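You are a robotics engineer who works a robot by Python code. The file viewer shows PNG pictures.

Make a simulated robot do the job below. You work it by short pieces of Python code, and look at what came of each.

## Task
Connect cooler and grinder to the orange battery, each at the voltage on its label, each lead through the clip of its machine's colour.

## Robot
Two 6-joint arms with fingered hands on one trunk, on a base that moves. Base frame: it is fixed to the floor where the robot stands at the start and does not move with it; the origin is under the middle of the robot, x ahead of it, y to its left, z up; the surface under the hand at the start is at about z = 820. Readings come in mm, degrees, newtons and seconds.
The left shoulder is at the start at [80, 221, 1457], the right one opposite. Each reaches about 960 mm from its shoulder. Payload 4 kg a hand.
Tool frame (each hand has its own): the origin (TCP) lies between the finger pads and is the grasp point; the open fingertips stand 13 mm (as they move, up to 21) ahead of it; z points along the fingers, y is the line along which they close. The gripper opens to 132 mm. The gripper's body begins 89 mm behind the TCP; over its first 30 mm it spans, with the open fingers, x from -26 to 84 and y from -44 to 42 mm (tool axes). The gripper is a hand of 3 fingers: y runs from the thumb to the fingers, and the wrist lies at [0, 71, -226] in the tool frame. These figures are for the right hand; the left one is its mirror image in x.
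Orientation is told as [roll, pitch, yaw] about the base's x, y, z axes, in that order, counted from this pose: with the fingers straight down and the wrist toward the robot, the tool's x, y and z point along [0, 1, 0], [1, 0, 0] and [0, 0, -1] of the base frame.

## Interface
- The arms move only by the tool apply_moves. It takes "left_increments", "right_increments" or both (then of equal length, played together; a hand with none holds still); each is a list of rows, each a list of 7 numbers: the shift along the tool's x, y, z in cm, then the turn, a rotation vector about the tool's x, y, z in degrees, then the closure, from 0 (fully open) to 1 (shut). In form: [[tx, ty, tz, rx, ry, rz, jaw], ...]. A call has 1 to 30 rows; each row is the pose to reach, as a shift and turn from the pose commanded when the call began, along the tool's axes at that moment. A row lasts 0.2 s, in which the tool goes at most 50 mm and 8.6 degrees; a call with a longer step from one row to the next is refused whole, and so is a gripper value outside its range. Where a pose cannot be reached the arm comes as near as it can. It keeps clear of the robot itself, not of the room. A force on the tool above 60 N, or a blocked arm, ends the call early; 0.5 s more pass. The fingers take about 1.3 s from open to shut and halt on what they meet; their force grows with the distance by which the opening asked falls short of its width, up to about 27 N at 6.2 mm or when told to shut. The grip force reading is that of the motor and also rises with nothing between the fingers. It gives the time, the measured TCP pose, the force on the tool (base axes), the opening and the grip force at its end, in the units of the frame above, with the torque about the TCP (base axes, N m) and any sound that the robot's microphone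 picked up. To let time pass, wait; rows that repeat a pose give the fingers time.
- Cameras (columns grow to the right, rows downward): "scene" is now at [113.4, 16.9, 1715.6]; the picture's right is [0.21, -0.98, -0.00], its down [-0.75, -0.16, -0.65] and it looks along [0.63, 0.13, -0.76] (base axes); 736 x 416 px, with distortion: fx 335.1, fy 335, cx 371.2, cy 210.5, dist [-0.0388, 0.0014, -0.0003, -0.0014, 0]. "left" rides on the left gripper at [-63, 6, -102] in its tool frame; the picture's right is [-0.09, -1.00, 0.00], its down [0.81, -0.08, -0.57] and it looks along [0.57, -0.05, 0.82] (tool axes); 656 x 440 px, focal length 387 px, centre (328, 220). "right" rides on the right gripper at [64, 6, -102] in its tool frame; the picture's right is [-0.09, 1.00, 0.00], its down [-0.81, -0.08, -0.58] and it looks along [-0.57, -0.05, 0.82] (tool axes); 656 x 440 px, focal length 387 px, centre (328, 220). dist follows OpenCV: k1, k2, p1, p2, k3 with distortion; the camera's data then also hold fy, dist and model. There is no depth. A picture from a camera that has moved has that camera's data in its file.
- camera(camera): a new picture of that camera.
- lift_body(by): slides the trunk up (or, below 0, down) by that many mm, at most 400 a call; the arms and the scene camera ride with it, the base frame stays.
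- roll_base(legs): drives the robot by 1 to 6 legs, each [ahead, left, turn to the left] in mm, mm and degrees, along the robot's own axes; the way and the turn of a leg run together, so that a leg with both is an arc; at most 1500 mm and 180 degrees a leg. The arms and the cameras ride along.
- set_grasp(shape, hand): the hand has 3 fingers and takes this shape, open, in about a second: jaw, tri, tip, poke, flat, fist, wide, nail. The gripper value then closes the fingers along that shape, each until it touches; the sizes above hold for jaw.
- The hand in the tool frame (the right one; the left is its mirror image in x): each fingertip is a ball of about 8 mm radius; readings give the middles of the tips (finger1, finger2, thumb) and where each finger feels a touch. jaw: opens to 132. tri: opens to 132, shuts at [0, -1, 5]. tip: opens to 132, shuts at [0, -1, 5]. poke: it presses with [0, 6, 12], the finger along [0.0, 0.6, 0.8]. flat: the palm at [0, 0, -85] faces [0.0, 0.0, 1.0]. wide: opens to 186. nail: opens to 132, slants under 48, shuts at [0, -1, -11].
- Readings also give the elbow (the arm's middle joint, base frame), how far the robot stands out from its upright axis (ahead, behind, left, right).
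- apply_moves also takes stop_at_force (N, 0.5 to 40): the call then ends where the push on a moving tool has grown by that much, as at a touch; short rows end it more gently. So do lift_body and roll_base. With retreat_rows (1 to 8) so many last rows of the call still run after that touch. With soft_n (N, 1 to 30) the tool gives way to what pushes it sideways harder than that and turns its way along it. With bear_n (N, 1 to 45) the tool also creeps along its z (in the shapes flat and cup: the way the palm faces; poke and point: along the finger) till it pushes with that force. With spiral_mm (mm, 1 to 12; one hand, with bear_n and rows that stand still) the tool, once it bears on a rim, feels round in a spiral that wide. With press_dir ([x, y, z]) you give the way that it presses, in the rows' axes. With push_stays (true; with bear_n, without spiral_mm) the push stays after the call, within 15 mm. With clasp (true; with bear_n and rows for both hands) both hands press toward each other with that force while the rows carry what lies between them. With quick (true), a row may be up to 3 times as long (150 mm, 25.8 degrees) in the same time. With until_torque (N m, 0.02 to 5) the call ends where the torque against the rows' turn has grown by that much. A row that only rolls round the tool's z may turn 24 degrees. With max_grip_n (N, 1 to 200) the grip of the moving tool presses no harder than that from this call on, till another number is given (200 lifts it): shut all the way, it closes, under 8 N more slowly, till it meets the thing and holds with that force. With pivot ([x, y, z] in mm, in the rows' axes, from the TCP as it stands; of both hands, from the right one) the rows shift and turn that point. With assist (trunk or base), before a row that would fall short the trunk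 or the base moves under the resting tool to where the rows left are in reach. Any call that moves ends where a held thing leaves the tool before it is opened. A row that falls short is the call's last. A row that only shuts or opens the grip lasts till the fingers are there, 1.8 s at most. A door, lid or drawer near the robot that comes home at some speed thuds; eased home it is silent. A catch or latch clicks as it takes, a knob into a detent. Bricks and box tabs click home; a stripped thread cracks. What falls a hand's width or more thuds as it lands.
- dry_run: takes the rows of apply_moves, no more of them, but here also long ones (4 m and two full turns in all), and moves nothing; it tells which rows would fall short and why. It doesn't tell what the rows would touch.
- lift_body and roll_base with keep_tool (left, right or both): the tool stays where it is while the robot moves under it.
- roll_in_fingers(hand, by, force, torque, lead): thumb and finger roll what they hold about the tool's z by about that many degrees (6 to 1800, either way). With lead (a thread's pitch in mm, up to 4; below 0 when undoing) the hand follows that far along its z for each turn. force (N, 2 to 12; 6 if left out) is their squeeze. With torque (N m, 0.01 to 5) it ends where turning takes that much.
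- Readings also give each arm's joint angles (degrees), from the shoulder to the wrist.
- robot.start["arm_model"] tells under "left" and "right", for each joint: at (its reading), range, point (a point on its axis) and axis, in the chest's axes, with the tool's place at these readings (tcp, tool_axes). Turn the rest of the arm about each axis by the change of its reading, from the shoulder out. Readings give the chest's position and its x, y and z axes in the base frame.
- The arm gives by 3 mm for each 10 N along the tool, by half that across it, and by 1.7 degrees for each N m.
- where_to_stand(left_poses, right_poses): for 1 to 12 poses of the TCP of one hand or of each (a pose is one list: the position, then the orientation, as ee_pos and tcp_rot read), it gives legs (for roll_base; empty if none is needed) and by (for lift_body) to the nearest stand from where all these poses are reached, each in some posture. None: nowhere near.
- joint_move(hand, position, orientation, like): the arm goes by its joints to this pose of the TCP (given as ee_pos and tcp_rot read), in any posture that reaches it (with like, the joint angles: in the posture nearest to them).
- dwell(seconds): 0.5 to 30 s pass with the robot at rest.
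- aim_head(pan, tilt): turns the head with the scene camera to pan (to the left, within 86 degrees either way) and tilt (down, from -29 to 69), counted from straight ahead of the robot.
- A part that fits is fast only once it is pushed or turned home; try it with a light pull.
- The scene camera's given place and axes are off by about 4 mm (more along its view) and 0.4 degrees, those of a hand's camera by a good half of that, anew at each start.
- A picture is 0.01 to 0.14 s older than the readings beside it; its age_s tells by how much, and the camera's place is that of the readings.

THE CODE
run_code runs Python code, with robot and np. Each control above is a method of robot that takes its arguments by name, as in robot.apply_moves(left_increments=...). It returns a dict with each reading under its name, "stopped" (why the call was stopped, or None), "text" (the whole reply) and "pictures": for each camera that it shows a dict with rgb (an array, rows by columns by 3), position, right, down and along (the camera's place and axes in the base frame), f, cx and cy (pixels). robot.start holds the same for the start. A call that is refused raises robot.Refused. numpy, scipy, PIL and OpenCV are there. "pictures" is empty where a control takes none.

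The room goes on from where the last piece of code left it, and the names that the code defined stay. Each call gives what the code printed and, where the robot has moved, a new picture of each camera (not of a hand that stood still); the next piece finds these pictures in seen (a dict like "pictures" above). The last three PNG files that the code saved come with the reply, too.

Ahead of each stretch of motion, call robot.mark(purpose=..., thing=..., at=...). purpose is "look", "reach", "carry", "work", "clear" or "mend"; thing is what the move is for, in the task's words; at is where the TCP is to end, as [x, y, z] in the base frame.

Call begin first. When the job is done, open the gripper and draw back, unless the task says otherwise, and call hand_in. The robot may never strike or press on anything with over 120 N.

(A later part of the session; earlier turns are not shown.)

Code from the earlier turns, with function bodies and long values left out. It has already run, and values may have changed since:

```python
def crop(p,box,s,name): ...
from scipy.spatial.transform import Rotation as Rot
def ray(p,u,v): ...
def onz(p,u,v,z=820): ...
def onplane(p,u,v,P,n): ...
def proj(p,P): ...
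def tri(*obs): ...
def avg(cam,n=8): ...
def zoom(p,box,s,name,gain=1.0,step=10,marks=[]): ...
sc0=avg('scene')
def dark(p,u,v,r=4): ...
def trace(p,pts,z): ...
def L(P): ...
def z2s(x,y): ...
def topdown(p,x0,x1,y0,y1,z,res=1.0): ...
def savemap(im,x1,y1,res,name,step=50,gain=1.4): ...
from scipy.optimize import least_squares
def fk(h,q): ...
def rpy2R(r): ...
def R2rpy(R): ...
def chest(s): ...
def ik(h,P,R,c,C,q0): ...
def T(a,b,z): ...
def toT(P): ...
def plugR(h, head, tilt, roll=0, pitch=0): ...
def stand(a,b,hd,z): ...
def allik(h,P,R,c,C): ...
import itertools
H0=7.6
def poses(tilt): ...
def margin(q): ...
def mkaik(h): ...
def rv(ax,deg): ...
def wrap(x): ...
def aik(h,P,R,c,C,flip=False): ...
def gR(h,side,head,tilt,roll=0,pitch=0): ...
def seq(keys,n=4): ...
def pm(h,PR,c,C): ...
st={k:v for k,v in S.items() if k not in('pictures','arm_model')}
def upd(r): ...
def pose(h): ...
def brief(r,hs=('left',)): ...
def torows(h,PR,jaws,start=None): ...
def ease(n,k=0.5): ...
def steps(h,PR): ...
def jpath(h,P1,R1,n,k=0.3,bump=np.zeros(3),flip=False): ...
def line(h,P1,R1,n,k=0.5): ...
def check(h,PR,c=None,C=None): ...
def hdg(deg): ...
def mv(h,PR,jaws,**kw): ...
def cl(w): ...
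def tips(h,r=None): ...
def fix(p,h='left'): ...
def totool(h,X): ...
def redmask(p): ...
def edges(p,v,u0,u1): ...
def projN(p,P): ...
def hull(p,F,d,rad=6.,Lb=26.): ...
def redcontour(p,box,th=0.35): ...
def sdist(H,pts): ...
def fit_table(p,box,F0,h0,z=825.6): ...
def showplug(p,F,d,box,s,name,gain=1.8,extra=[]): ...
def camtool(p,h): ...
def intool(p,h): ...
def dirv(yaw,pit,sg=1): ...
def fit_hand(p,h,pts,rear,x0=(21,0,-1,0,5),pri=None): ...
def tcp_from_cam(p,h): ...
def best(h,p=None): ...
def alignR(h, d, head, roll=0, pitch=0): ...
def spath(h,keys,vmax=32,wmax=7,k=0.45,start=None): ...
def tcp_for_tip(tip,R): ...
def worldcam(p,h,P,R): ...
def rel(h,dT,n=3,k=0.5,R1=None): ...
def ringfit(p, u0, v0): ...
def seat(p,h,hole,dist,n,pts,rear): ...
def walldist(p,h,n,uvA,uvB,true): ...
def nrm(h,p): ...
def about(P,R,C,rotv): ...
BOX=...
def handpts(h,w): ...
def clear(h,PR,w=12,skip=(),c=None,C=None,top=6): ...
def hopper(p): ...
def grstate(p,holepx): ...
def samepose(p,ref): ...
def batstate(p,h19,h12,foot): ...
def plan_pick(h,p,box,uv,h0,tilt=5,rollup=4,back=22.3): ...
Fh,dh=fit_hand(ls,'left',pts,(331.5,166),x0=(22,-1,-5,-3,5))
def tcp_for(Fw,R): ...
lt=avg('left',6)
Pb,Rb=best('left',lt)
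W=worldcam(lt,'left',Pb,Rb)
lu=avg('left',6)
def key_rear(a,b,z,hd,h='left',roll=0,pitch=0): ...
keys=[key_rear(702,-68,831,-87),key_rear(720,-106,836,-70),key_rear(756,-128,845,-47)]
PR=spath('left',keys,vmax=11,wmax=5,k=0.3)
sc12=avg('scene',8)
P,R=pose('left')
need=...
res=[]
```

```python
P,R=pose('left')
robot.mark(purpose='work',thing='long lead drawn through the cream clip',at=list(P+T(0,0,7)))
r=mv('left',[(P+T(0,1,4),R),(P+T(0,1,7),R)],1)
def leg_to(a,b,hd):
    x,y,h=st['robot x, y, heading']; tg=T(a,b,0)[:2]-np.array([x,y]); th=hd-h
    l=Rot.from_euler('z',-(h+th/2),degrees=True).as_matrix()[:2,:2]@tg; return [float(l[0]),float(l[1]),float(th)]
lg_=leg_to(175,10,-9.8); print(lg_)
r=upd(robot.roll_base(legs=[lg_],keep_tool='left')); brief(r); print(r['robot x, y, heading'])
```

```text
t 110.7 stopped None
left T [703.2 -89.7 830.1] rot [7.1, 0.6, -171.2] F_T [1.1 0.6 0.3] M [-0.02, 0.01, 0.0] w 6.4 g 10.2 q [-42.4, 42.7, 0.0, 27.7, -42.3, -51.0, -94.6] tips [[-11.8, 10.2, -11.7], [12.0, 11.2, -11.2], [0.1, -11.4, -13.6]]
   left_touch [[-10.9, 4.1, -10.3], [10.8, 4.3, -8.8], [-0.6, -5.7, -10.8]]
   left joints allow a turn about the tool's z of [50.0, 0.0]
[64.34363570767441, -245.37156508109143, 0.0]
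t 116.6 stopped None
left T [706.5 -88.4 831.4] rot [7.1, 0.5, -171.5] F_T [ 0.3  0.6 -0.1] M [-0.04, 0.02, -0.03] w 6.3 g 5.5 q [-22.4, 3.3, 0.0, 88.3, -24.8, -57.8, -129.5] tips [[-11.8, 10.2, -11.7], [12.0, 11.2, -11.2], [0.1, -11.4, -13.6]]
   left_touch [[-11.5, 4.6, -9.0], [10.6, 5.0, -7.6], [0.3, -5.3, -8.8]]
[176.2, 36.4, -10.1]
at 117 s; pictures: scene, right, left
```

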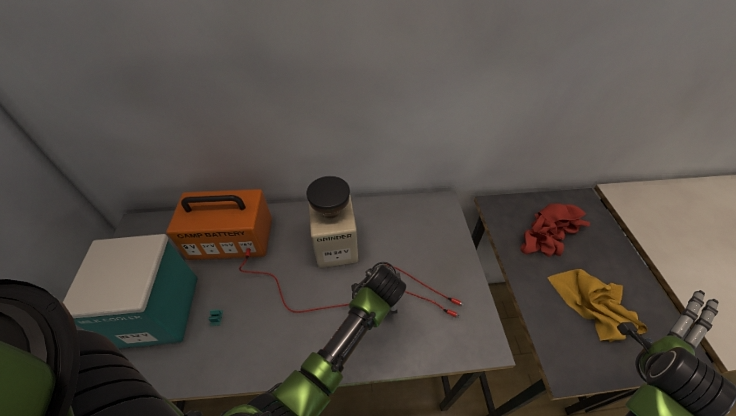

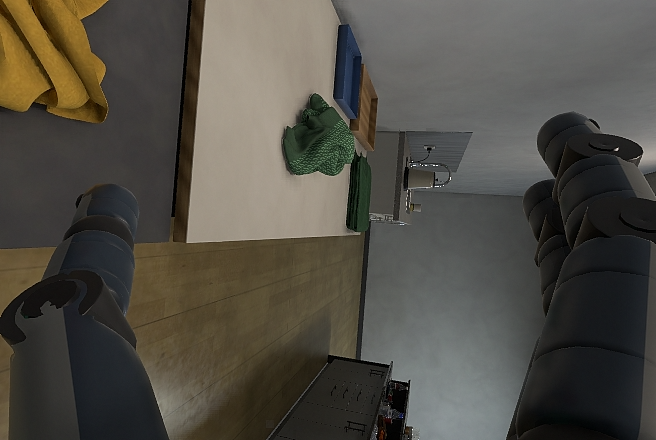

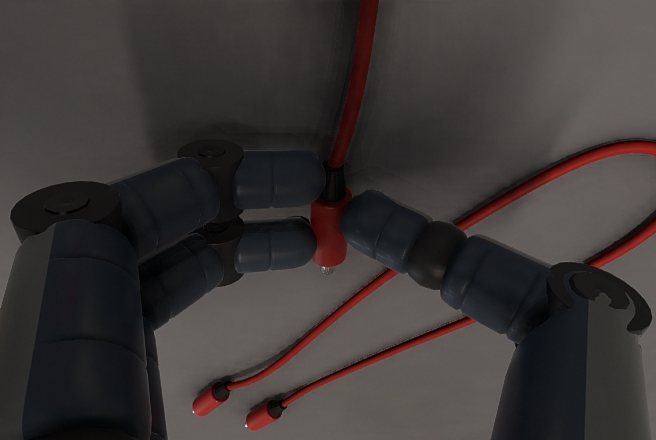

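```python
Sg=T(835.5,46,868.5); HG=4.7; ng=T(np.cos(np.radians(HG)),np.sin(np.radians(HG)),0)
Rin=alignR('left',dh,H0+HG,0,-1)
keys=[key_rear(722,-108,839,-70),key_rear(756,-128,846,-47),key_rear(782,-100,857,-20),key_rear(776,-40,866,-2),(Sg-ng*(10.5+19)-Rin@Fh,Rin)]
PR=spath('left',keys,vmax=13,wmax=6,k=0.3); print(len(PR)); check('left',PR); clear('left',PR[2:],8)
d=robot.dry_run(left_increments=torows('left',PR[:30],1))['text']; print(d)
if 'short' not in d and len(PR)<=30:
    robot.mark(purpose='carry',thing='second plug of the long lead to the grinder',at=list(PR[-1][0]))
    r=mv('left',PR,1); lv=avg('left',8); sc12=avg('scene',8); zoom(lv,(200,120,480,440),4,'a.png',2.0,step=20)
```

```text
27
steps [13.4  6.1] margins [47, 51, 53, 51, 49, 46, 44, 41, 38, 35, 32, 29, 26, 24, 21, 18, 16, 15, 13, 12, 12, 11, 11, 11, 11, 10, 10] qend [  -9.7   19.     0.    72.1  -38.8 -104.8  -64.7]
clearance [((12.0, 'fd', 1), 'table'), ((14.5, 'tm', 13), 'gr'), ((45.3, 'wrist', 24), 'hop'), ((58.9, 'fd', 21), 'clipC'), ((201.4, 'tm', 24), 'bat'), ((275.4, 'tm', 24), 'handle')]
every row is in reach
left fingertips at the last pose, as now bent (base frame): [[763.0, 134.0, 870.0], [787.0, 136.0, 873.0], [771.0, 157.0, 874.0]]
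t 122.5 stopped None
left T [787.   41.9 860.3] rot [6.1, 0.3, -80.9] F_T [ 0.3 -1.  -0.7] M [0.0, 0.01, 0.03] w 6.2 g 4.6 q [-9.8, 18.0, 0.0, 73.9, -38.9, -105.3, -65.0] tips [[-11.8, 10.2, -11.7], [12.1, 9.2, -11.9], [0.1, -11.4, -13.6]]
   left_touch [[-11.4, 4.2, -9.2], [10.5, 4.2, -6.7], [-0.5, -6.6, -9.3]]
   left joints allow a turn about the tool's z of [100.0, -20.0]
at 122 s; pictures: scene, left, a.png
```

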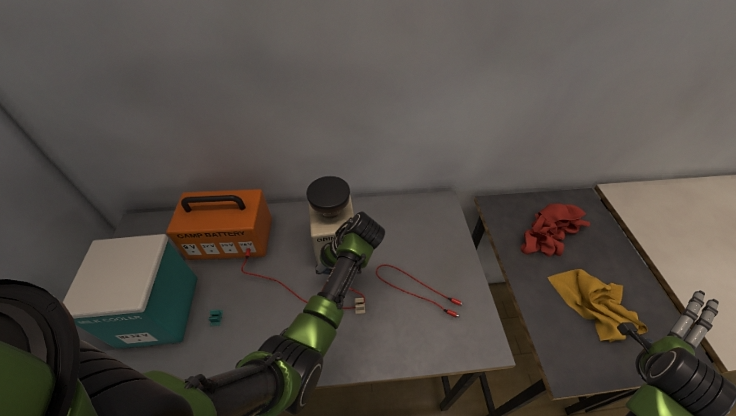

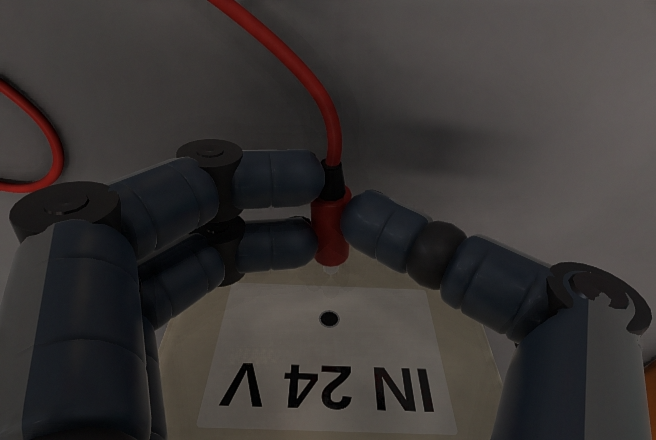

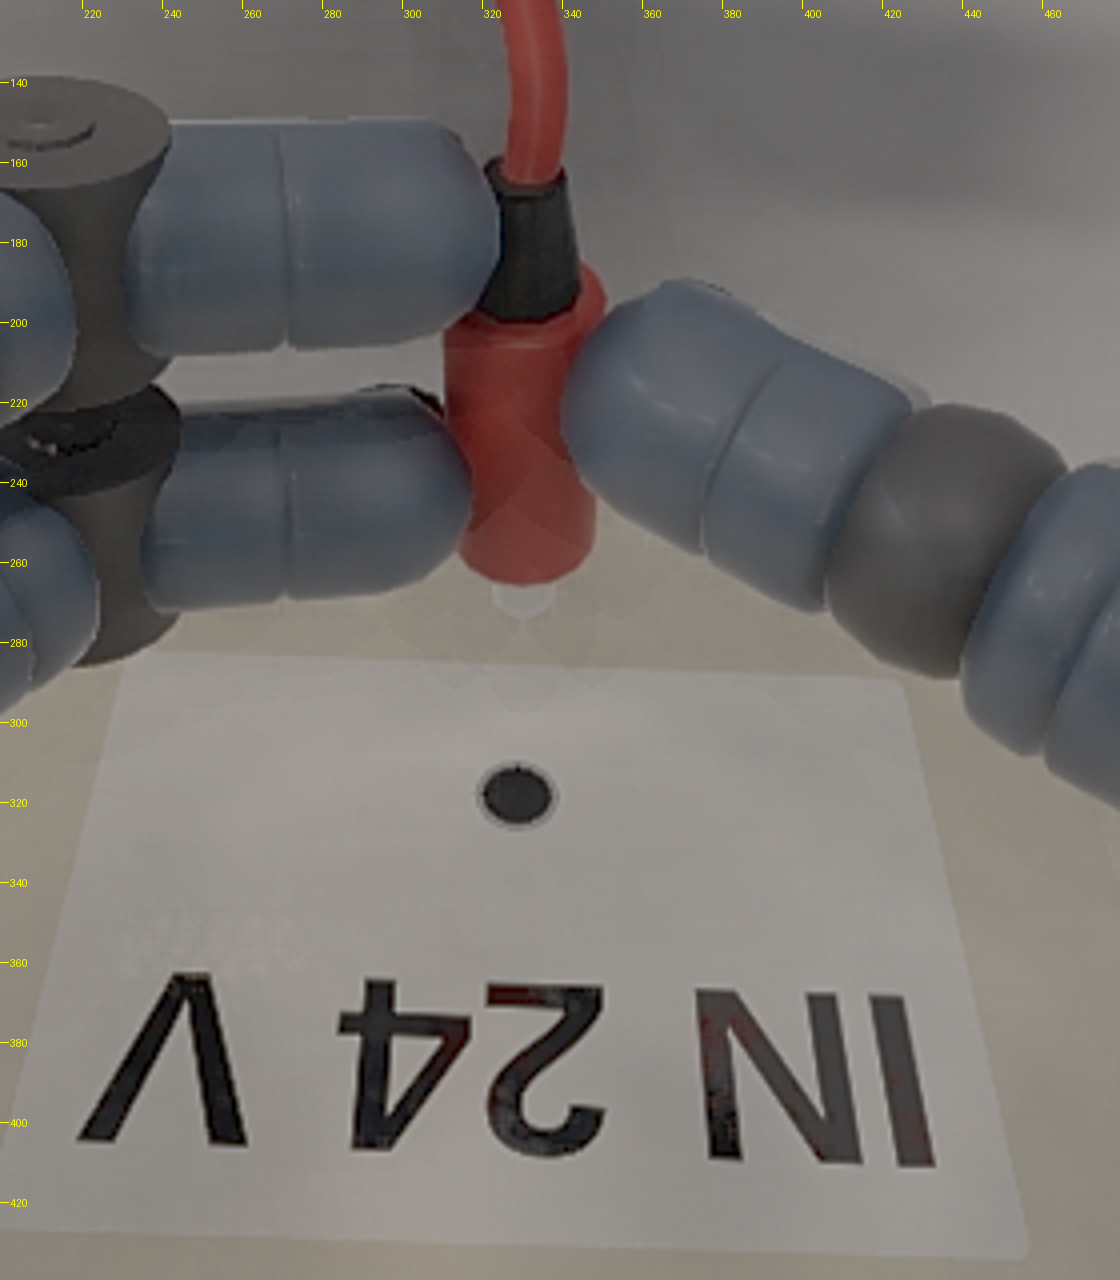

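```python
np.set_printoptions(precision=2,suppress=True)
pts=[(310.3,205),(310.4,213),(310.5,220),(351.2,194),(349,188.5),(348.5,246),(347.6,254),(344,260.3),(338,264),(330.5,265.4),(323,264),(317,260.5)]
Fh,dh=fit_hand(lv,'left',pts,(331,161.5),x0=(21,-1,-3,-3,7))
Pb,Rb=best('left',lv); W=worldcam(lv,'left',Pb,Rb); tip=Pb+Rb@(Fh+dh*10.5); print('tip',toT(tip),'dir',toT(Rb@dh))
lab=[(230,282),(425.5,290),(457.5,434),(196.5,426.5)]
X=np.array([onz(W,*q,z) for q,z in zip(lab,(853,853,0,0))][:2]); d_=toT(X[1]-X[0]); print('bottom edge dir',np.degrees(np.arctan2(-d_[0],d_[1])))
X=np.array([onz(W,*q,905) for q in lab[2:]]); d_=toT(X[0]-X[1]); print('top edge dir',np.degrees(np.arctan2(-d_[0],d_[1])))
for a in (833,836,839):
    X=toT(np.array([onplane(W,*q,T(a,46,0),ng) for q in [(328.8,318.2),(320.4,318.2),(337.3,318.2)]+lab])); print(a,'hole',X[0],'dia',np.linalg.norm(X[1]-X[2]),'label',np.linalg.norm(X[3]-X[4]),np.linalg.norm(X[5]-X[6]),X[3:,2])
zoom(sc12,(230,230,410,330),8,'a.png',1.4)
```

```text
fit [19.64, -2.34, -2.37, -5.09, 7.79] res [ 0.1 -0.1 -0.3 -0.   0.1 -0.2  0.2  0.  -0.1 -0.2  0.1  0.4 -0.2 -0.
  0.3  0.2]
tip [816.19  46.14 864.67] dir [ 0.99  0.11 -0.03]
bottom edge dir 3.4591250413932255
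top edge dir 3.3926572397109362
833 hole [832.85  47.8  872.04] dia 6.219229917403264 label 77.65006035738168 76.40396929429214 [856.33 857.7  910.94 910.29]
836 hole [835.82  48.15 869.98] dia 6.373311853406493 label 79.57384703025551 78.29688395793211 [853.89 855.29 909.84 909.18]
839 hole [838.79  48.5  867.92] dia 6.527393789409849 label 81.49763370312931 80.18979862157212 [851.44 852.88 908.75 908.07]
at 122 s; pictures: a.png
```

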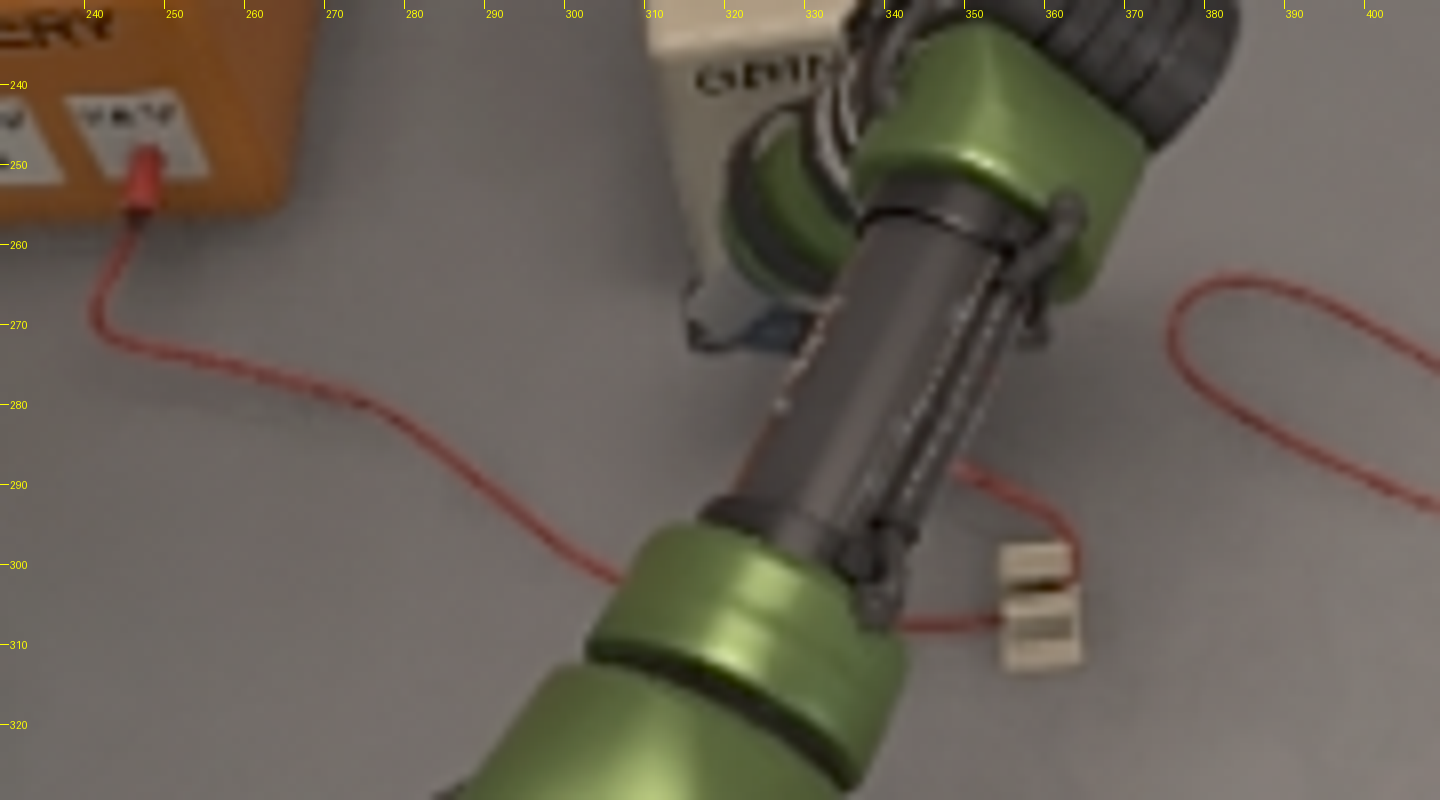

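```python
HG=3.4; ng=T(np.cos(np.radians(HG)),np.sin(np.radians(HG)),0); Sg=T(837.6,48.3,868.9)
P,R=pose('left'); off=P-Pb
Rin=alignR('left',dh,H0+HG,0,-1); Pt=Sg-ng*(10.5+3.5)-Rin@Fh+off
PR=line('left',Pt,Rin,5,0.4); print(toT(Pt-P))
robot.mark(purpose='carry',thing='second plug of the long lead to the grinder',at=list(Pt))
r=mv('left',PR,1,stop_at_force=3)
lw=avg('left',8); zoom(lw,(180,140,480,440),4,'a.png',2.0,step=20); zoom(lw,(305,245,360,300),16,'b.png',2.2,step=5)
```

```text
[17.78  3.64  3.7 ]
t 124.4 stopped stopped in row 5 (left hand): the held thing left the tool; the commanded pose is now the measured one
left T [804.47  46.11 865.5 ] rot [6.9, 1.0, -84.1] F_T [-0.28 -0.57  1.1 ] M [0.02, -0.01, 0.0] w 0.0 g 6.6 q [-9.0, 19.3, 0.0, 72.8, -40.4, -102.6, -67.9] tips [[-11.8, 4.9, -11.3], [12.3, 4.9, -11.3], [0.7, -6.4, -12.3]]
   left joints allow a turn about the tool's z of [100.0, -30.0]
   stopped in row 5 (left hand) the held thing left the tool; the commanded pose is now the measured one
at 124 s; pictures: scene, left, a.png, b.png
```

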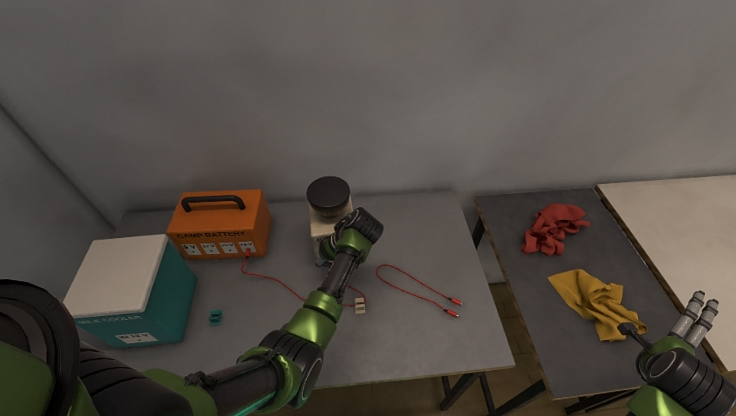

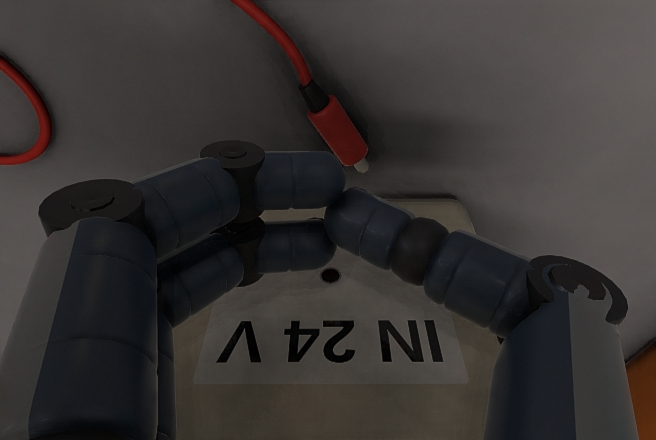

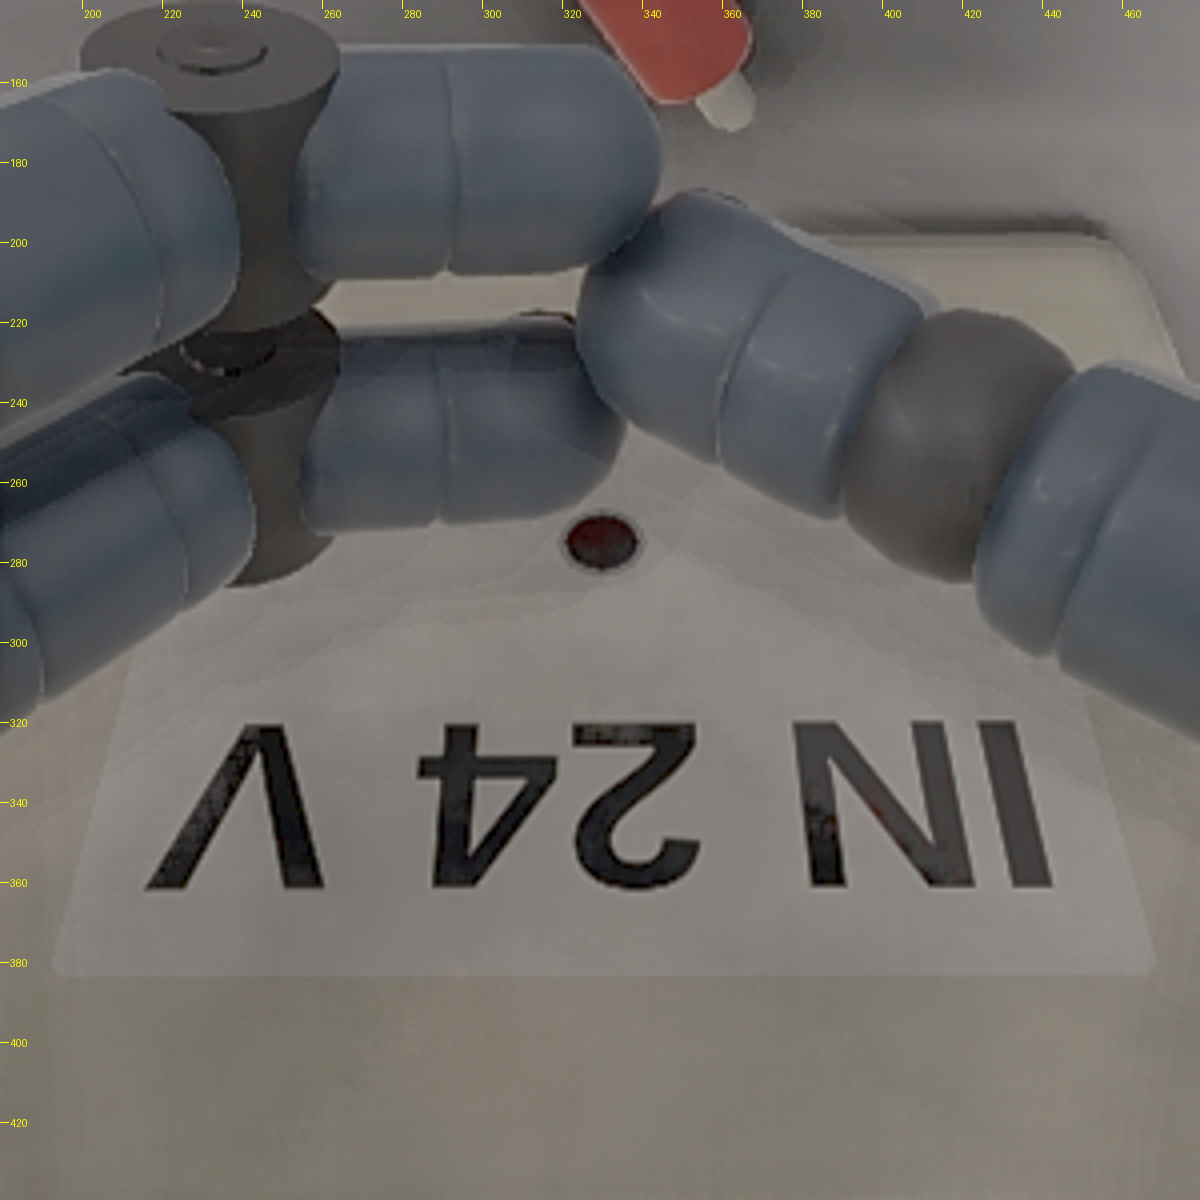

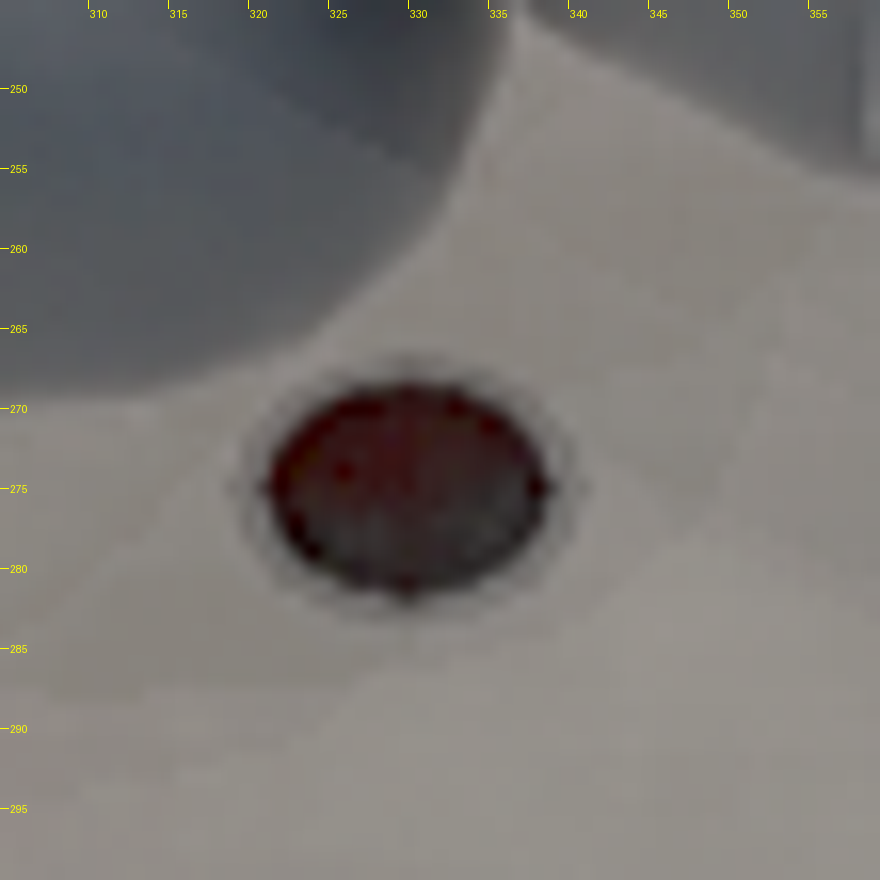

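```python
Pb,Rb=best('left',lw); W=worldcam(lw,'left',Pb,Rb)
X=np.array([onz(W,*q,825.6) for q in [(306,84),(355,156),(365,171)]]); print(toT(X)); d_=toT(X[2]-X[0]); h0_=np.degrees(np.arctan2(d_[1],d_[0])); print(h0_)
F,hd_,e=fit_table(W,(304,92,372,168),X[1],H0+h0_); print(toT(F),hd_-H0,e)
showplug(W,F,hdg(hd_),(270,40,400,190),7,'a.png')
for a in (836,838,840):
    X=toT(np.array([onplane(W,*q,T(a,46,0),ng) for q in [(330,275),(192,383.3),(469,383.3)]])); print(a,X[0],np.linalg.norm(X[1]-X[2]),np.degrees(np.arctan2(*(toT(onz(W,192,383.3,908)-onz(W,469,383.3,908))[:2]*[1,-1]))))
print('face bottom',toT(onz(W,400,197.5,820)),toT(onz(W,450,197,820)))
BOX['gr']=[(834,1001),(-14,112),(820,986)]
def pickpose(h,F,hd_,tilt=5,rollup=1.5,back=22.3,z=821.0):
    sg=1 if h=='left' else -1
    Rg=gR(h,'rear',hd_-3*sg,tilt); Ra=Rg@Rot.from_euler('x',rollup,degrees=True).as_matrix()
    if Ra[2,1]<0: Ra=Rg@Rot.from_euler('x',-rollup,degrees=True).as_matrix()
    Pg=F-hdg(hd_)*back-Ra@np.array([0,0,-5.]); Pg[2]=z; return Pg,Ra
Pg,Ra=pickpose('left',F,hd_); print(toT(Pg)); clear('left',[(Pg,Ra)],20); c,C=chest(st); print(aik('left',Pg,Ra,c,C))
```

```text
[[784.79  37.   825.6 ]
 [813.5   57.6  825.6 ]
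 [820.59  62.59 825.6 ]]
35.56064724809967
[813.39  57.85 825.6 ] 35.48417117714484 1.0069838348232076
836 [835.85  48.48 869.73] 78.43067381661781 2.8772868301887735
838 [837.84  48.63 868.06] 79.8854204901465 2.8772868301887735
840 [839.83  48.78 866.4 ] 81.34016716367532 2.8772868301887735
face bottom [838.23  81.57 820.  ] [836.59 104.63 820.  ]
[795.67  45.03 821.  ]
clearance [((-5.2, 'wrist', 0), 'hop'), ((-4.7, 'fm', 0), 'gr'), ((3.4, 'fd', 0), 'table'), ((62.5, 'cam', 0), 'clipC'), ((213.6, 'tm', 0), 'bat'), ((274.7, 'tm', 0), 'clipT')]
(array([  -6.3 ,   28.08,    0.  ,   52.09,  -25.27, -109.97,  -34.32]), np.float64(5.033476960793507))
at 124 s; pictures: a.png
```

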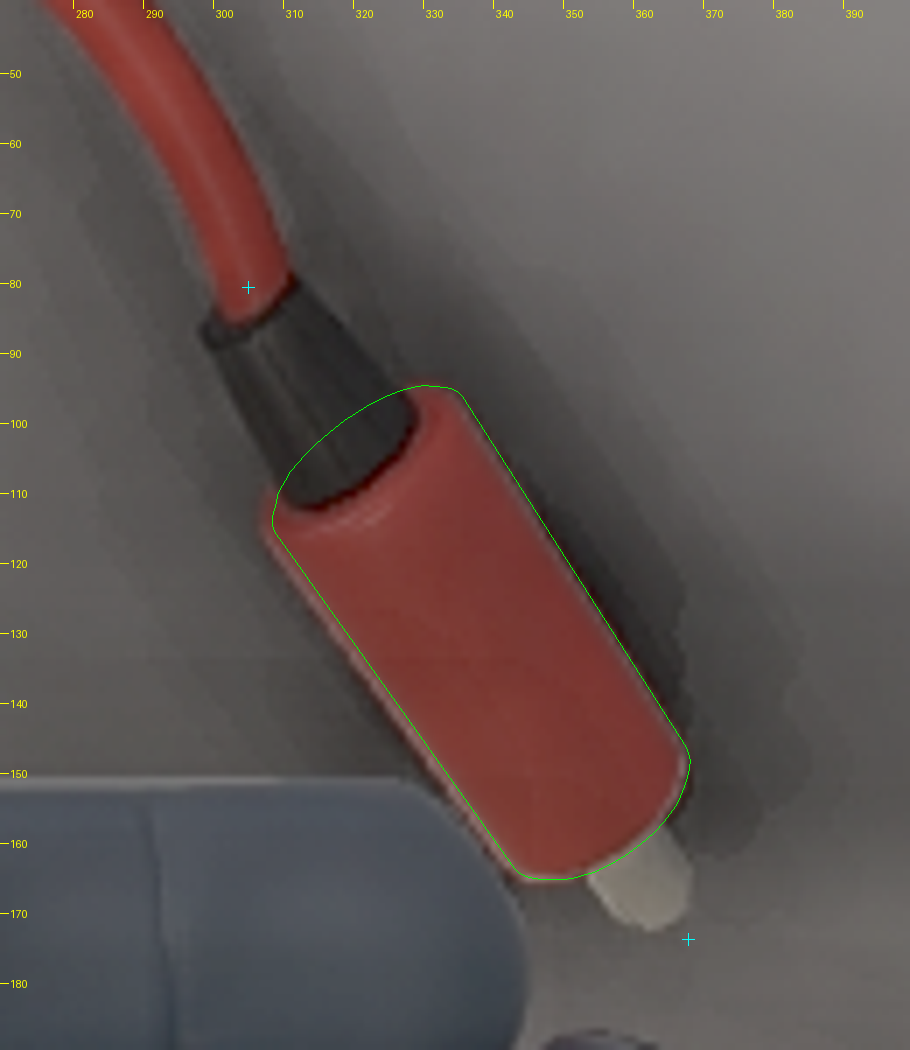

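```python
F=T(812.4,56.6,825.6); hp_=H0+35.5
Gp=F-hdg(hp_)*22.3
Rg=gR('left','rear',H0+24,5); Ra=Rg@Rot.from_euler('x',-1.5,degrees=True).as_matrix(); print(Ra[2,1])
Pg=Gp-Ra@np.array([0,0,-5.]); Pg[2]=821
BOX['gr']=[(838,1001),(-14,112),(820,986)]; BOX['hop']=[(866,960),(3,97),(986,1072)]
P,R=pose('left'); off=P-Pb
Pa=Pg+off; Pa[2]=838
PR=spath('left',[(T(795,45,856)+off,gR('left','rear',H0+14,6)),(Pa,Ra)],vmax=10,wmax=5); check('left',PR); clear('left',PR+[(Pg,Ra)],22)
robot.mark(purpose='mend',thing='dropped plug of the long lead',at=list(Pg))
r=mv('left',PR,cl(22),max_grip_n=200)
lx=avg('left',6)
Pb,Rb=best('left',lx); W=worldcam(lx,'left',Pb,Rb)
showplug(W,F,hdg(hp_),(270,110,400,270),7,'a.png')
```

```text
0.026077337116524924
steps [6.95 4.49] margins [11, 9, 7, 6, 5, 5, 5] qend [  -7.04   25.46    0.     59.21  -29.55 -110.42  -43.79]
clearance [((3.4, 'fd', 7), 'table'), ((4.9, 'fm', 6), 'gr'), ((15.8, 'wrist', 6), 'hop'), ((61.7, 'cam', 7), 'clipC'), ((184.7, 'tm', 0), 'bat'), ((257.1, 'tm', 0), 'handle')]
t 126.3 stopped None
left T [795.42  44.89 838.4 ] rot [4.9, -1.8, -58.6] F_T [-0.15 -0.38  0.3 ] M [-0.01, 0.0, -0.01] w 22.0 g 0.1 q [-7.0, 24.3, 0.0, 61.3, -29.5, -110.9, -44.1] tips [[-12.0, 18.8, -11.2], [11.8, 18.6, -11.2], [0.1, -19.8, -12.5]]
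   left joints allow a turn about the tool's z of [120.0, -10.0]
at 126 s; pictures: scene, left, a.png
```

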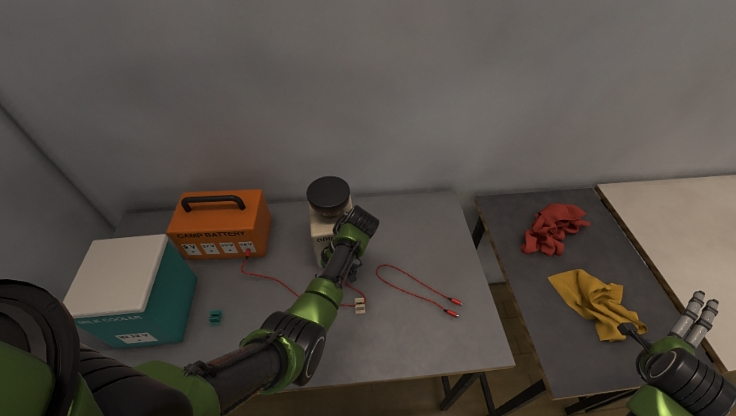

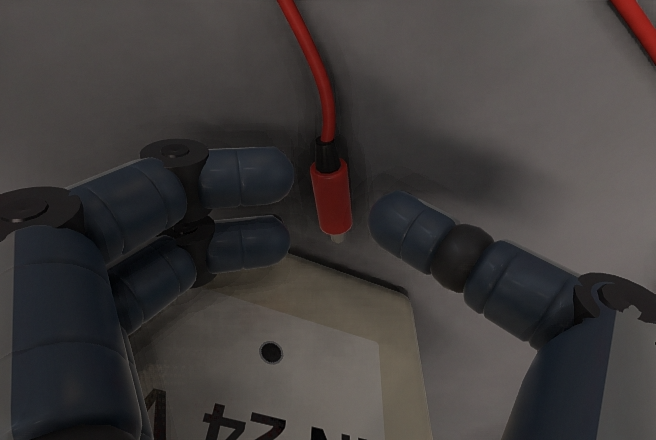

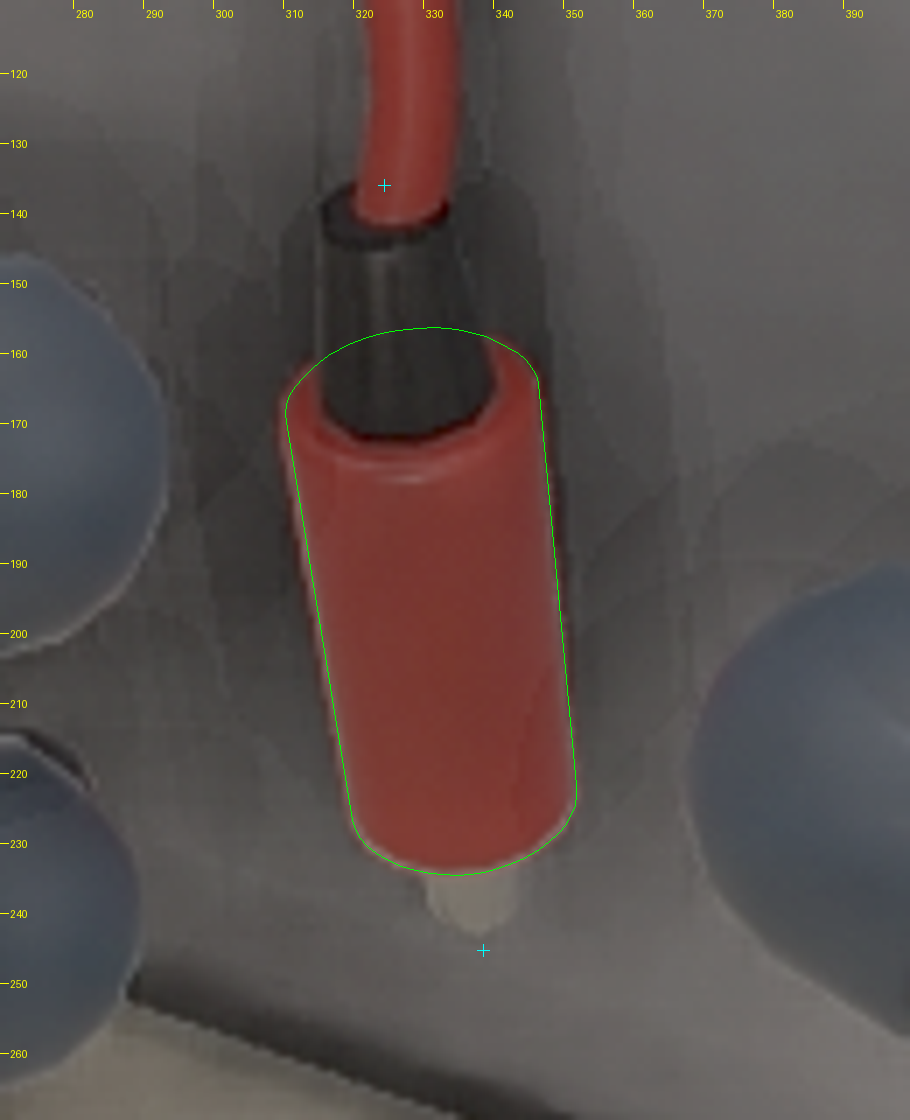

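```python
pts=[(309.3,168),(311.5,185),(314.7,205),(318.5,225),(347.3,163),(349,182),(350.7,202),(352,222),(323,231.3),(329,233.8),(336,234),(344,232),(349.5,228),(312,162),(343,158.5)]
def fit_rest(W,pts,rear,tipuv,F0,h0):
    def pd(x):
        d=Rot.from_euler('ZY',[x[2],x[3]],degrees=True).apply([1,0,0]); return np.array([x[0],x[1],x[4]]),d
    def f(x):
        F,d=pd(x); return np.r_[sdist(hull(W,F,d),pts),proj(W,F-d*36.5)-np.array(rear),0.5*(proj(W,F+d*10.5)-np.array(tipuv)),(x[4]-825.8)/1.0]
    s=least_squares(f,[F0[0],F0[1],h0,3,825.8],jac=lambda x:np.stack([(f(x+e)-f(x-e))/(2*e.sum()) for e in np.diag([.05,.05,.1,.1,.05])],1))
    print('front',toT(pd(s.x)[0]),'heading',s.x[2]-H0,'pin-down',s.x[3],np.round(s.fun,1)); return pd(s.x)
F,dW=fit_rest(W,pts,(324.6,139.5),(337.5,243.3),F,hp_); print([toT(F-dW*s) for s in (10,22,34)])
```

```text
front [810.38  55.22 827.44] heading 34.65877389388682 pin-down 6.313828293497483 [-0.5 -0.6 -0.8 -0.4 -1.  -0.5 -0.6 -0.4 -0.3 -0.2  0.  -0.3 -0.5 -1.2
 -1.   0.  -1.1  0.1 -0.8  1.6]
[array([802.2 ,  49.57, 828.54]), array([792.39,  42.79, 829.85]), array([782.58,  36.01, 831.17])]
at 126 s; pictures: none, as the robot has not moved
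```

```python
P,R=pose('left'); off=P-Pb
Ra=gR('left','rear',H0+25,2.5); Pg=F-dW*22.0-Ra@np.array([0,0,-10.5])+off
Pa=Pg.copy(); Pa[2]=828; Pe=Pg.copy(); Pe[2]=813; clear('left',[(Pg-off,Ra)],20)
PR=line('left',Pa,Ra,2,0)+[(Pa+(Pe-Pa)*s,Ra) for s in np.linspace(0,1,6)[1:]]
robot.mark(purpose='mend',thing='dropped plug of the long lead',at=[Pg[0],Pg[1],819])
r=mv('left',PR,cl(21),stop_at_force=3.5)
ly=avg('left',3); zoom(ly,(200,120,440,300),6,'a.png',2.0,step=20)
```

```text
clearance [((1.8, 'fd', 0), 'table'), ((3.1, 'wrist', 0), 'gr'), ((7.4, 'wrist', 0), 'hop'), ((63.6, 'cam', 0), 'clipC'), ((208.7, 'tm', 0), 'bat'), ((273.9, 'tm', 0), 'clipT')]
t 128.2 stopped stopped in row 7 (left hand): the force on the tool changed by as much as was asked; the commanded pose now lies on the row's line, as far along as the tool got
left T [793.44  43.65 818.6 ] rot [2.4, 0.1, -57.2] F_T [-0.34 -0.26  0.4 ] M [0.02, 0.03, 0.0] w 21.8 g 0.0 q [-6.9, 27.5, 0.0, 52.7, -28.0, -109.3, -41.9] tips [[-12.0, 18.8, -11.2], [11.8, 18.6, -11.2], [0.1, -19.8, -12.5]]
   left joints allow a turn about the tool's z of [130.0, -220.0]
   stopped in row 7 (left hand) the force on the tool changed by as much as was asked; the commanded pose now lies on the row's line, as far along as the tool got
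at 128 s; pictures: scene, left, a.png
```

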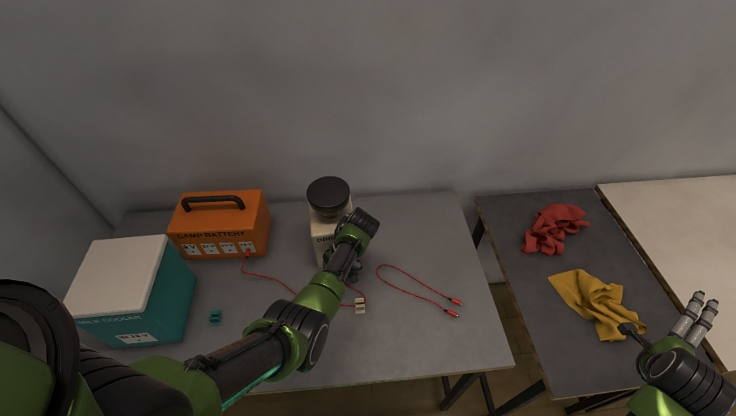

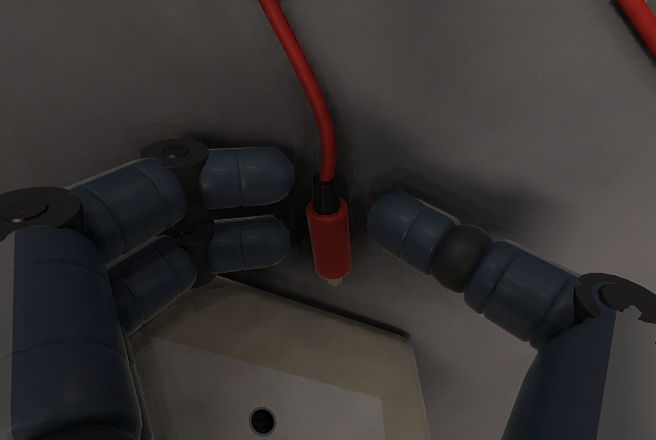

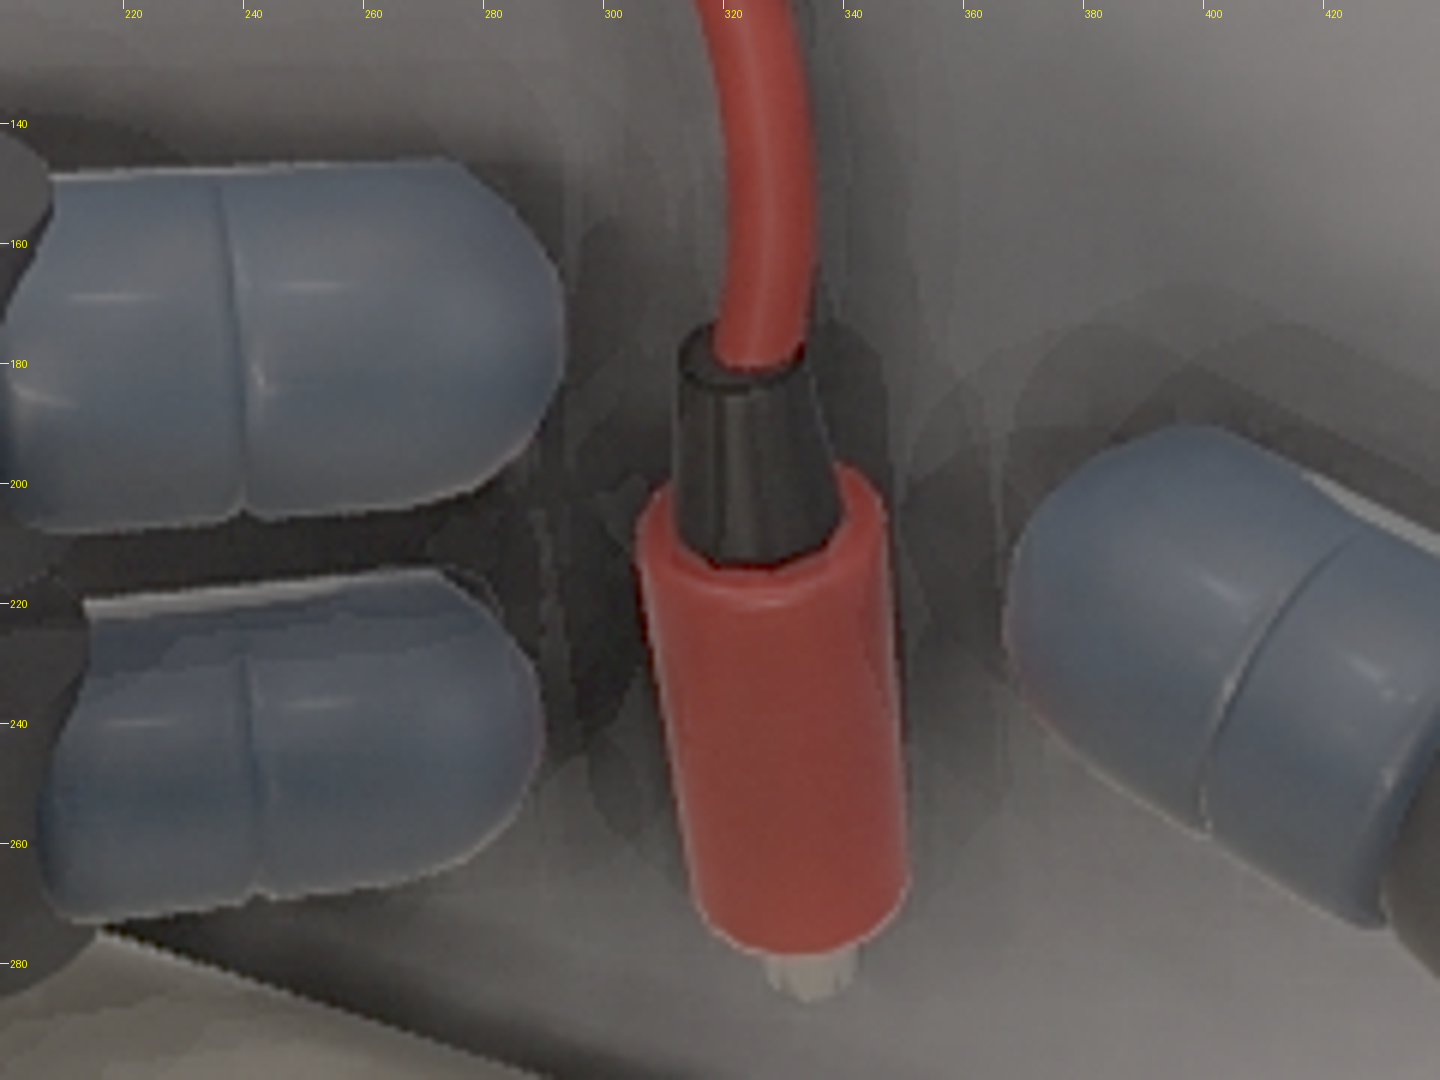

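```python
rows=[[0,0,0,0,0,0,j] for j in (cl(16),1,1,1)]
r=upd(robot.apply_moves(left_increments=rows,bear_n=3,max_grip_n=14)); brief(r)
ly=avg('left',4); zoom(ly,(200,120,440,300),6,'a.png',2.0,step=20)
```

```text
t 130.9 stopped None
left T [793.16  43.08 817.6 ] rot [2.4, 0.0, -57.2] F_T [-0.13 -0.99  3.1 ] M [-0.03, 0.03, 0.05] w 8.0 g 14.1 q [-6.9, 27.7, 0.0, 51.9, -27.8, -108.7, -41.7] tips [[-11.7, 10.8, -10.9], [12.3, 11.3, -11.4], [-0.9, -11.0, -14.8]]
   left_mean force [-0.25, 0.31, 2.29]
   left_touch [[-11.4, 7.6, -9.8], [11.5, 5.6, -10.4], [0.0, -5.0, -10.7]]
   right_mean force [0.1, -0.03, -0.01]
   left joints allow a turn about the tool's z of [130.0, -220.0]
at 132 s; pictures: scene, left, a.png
```

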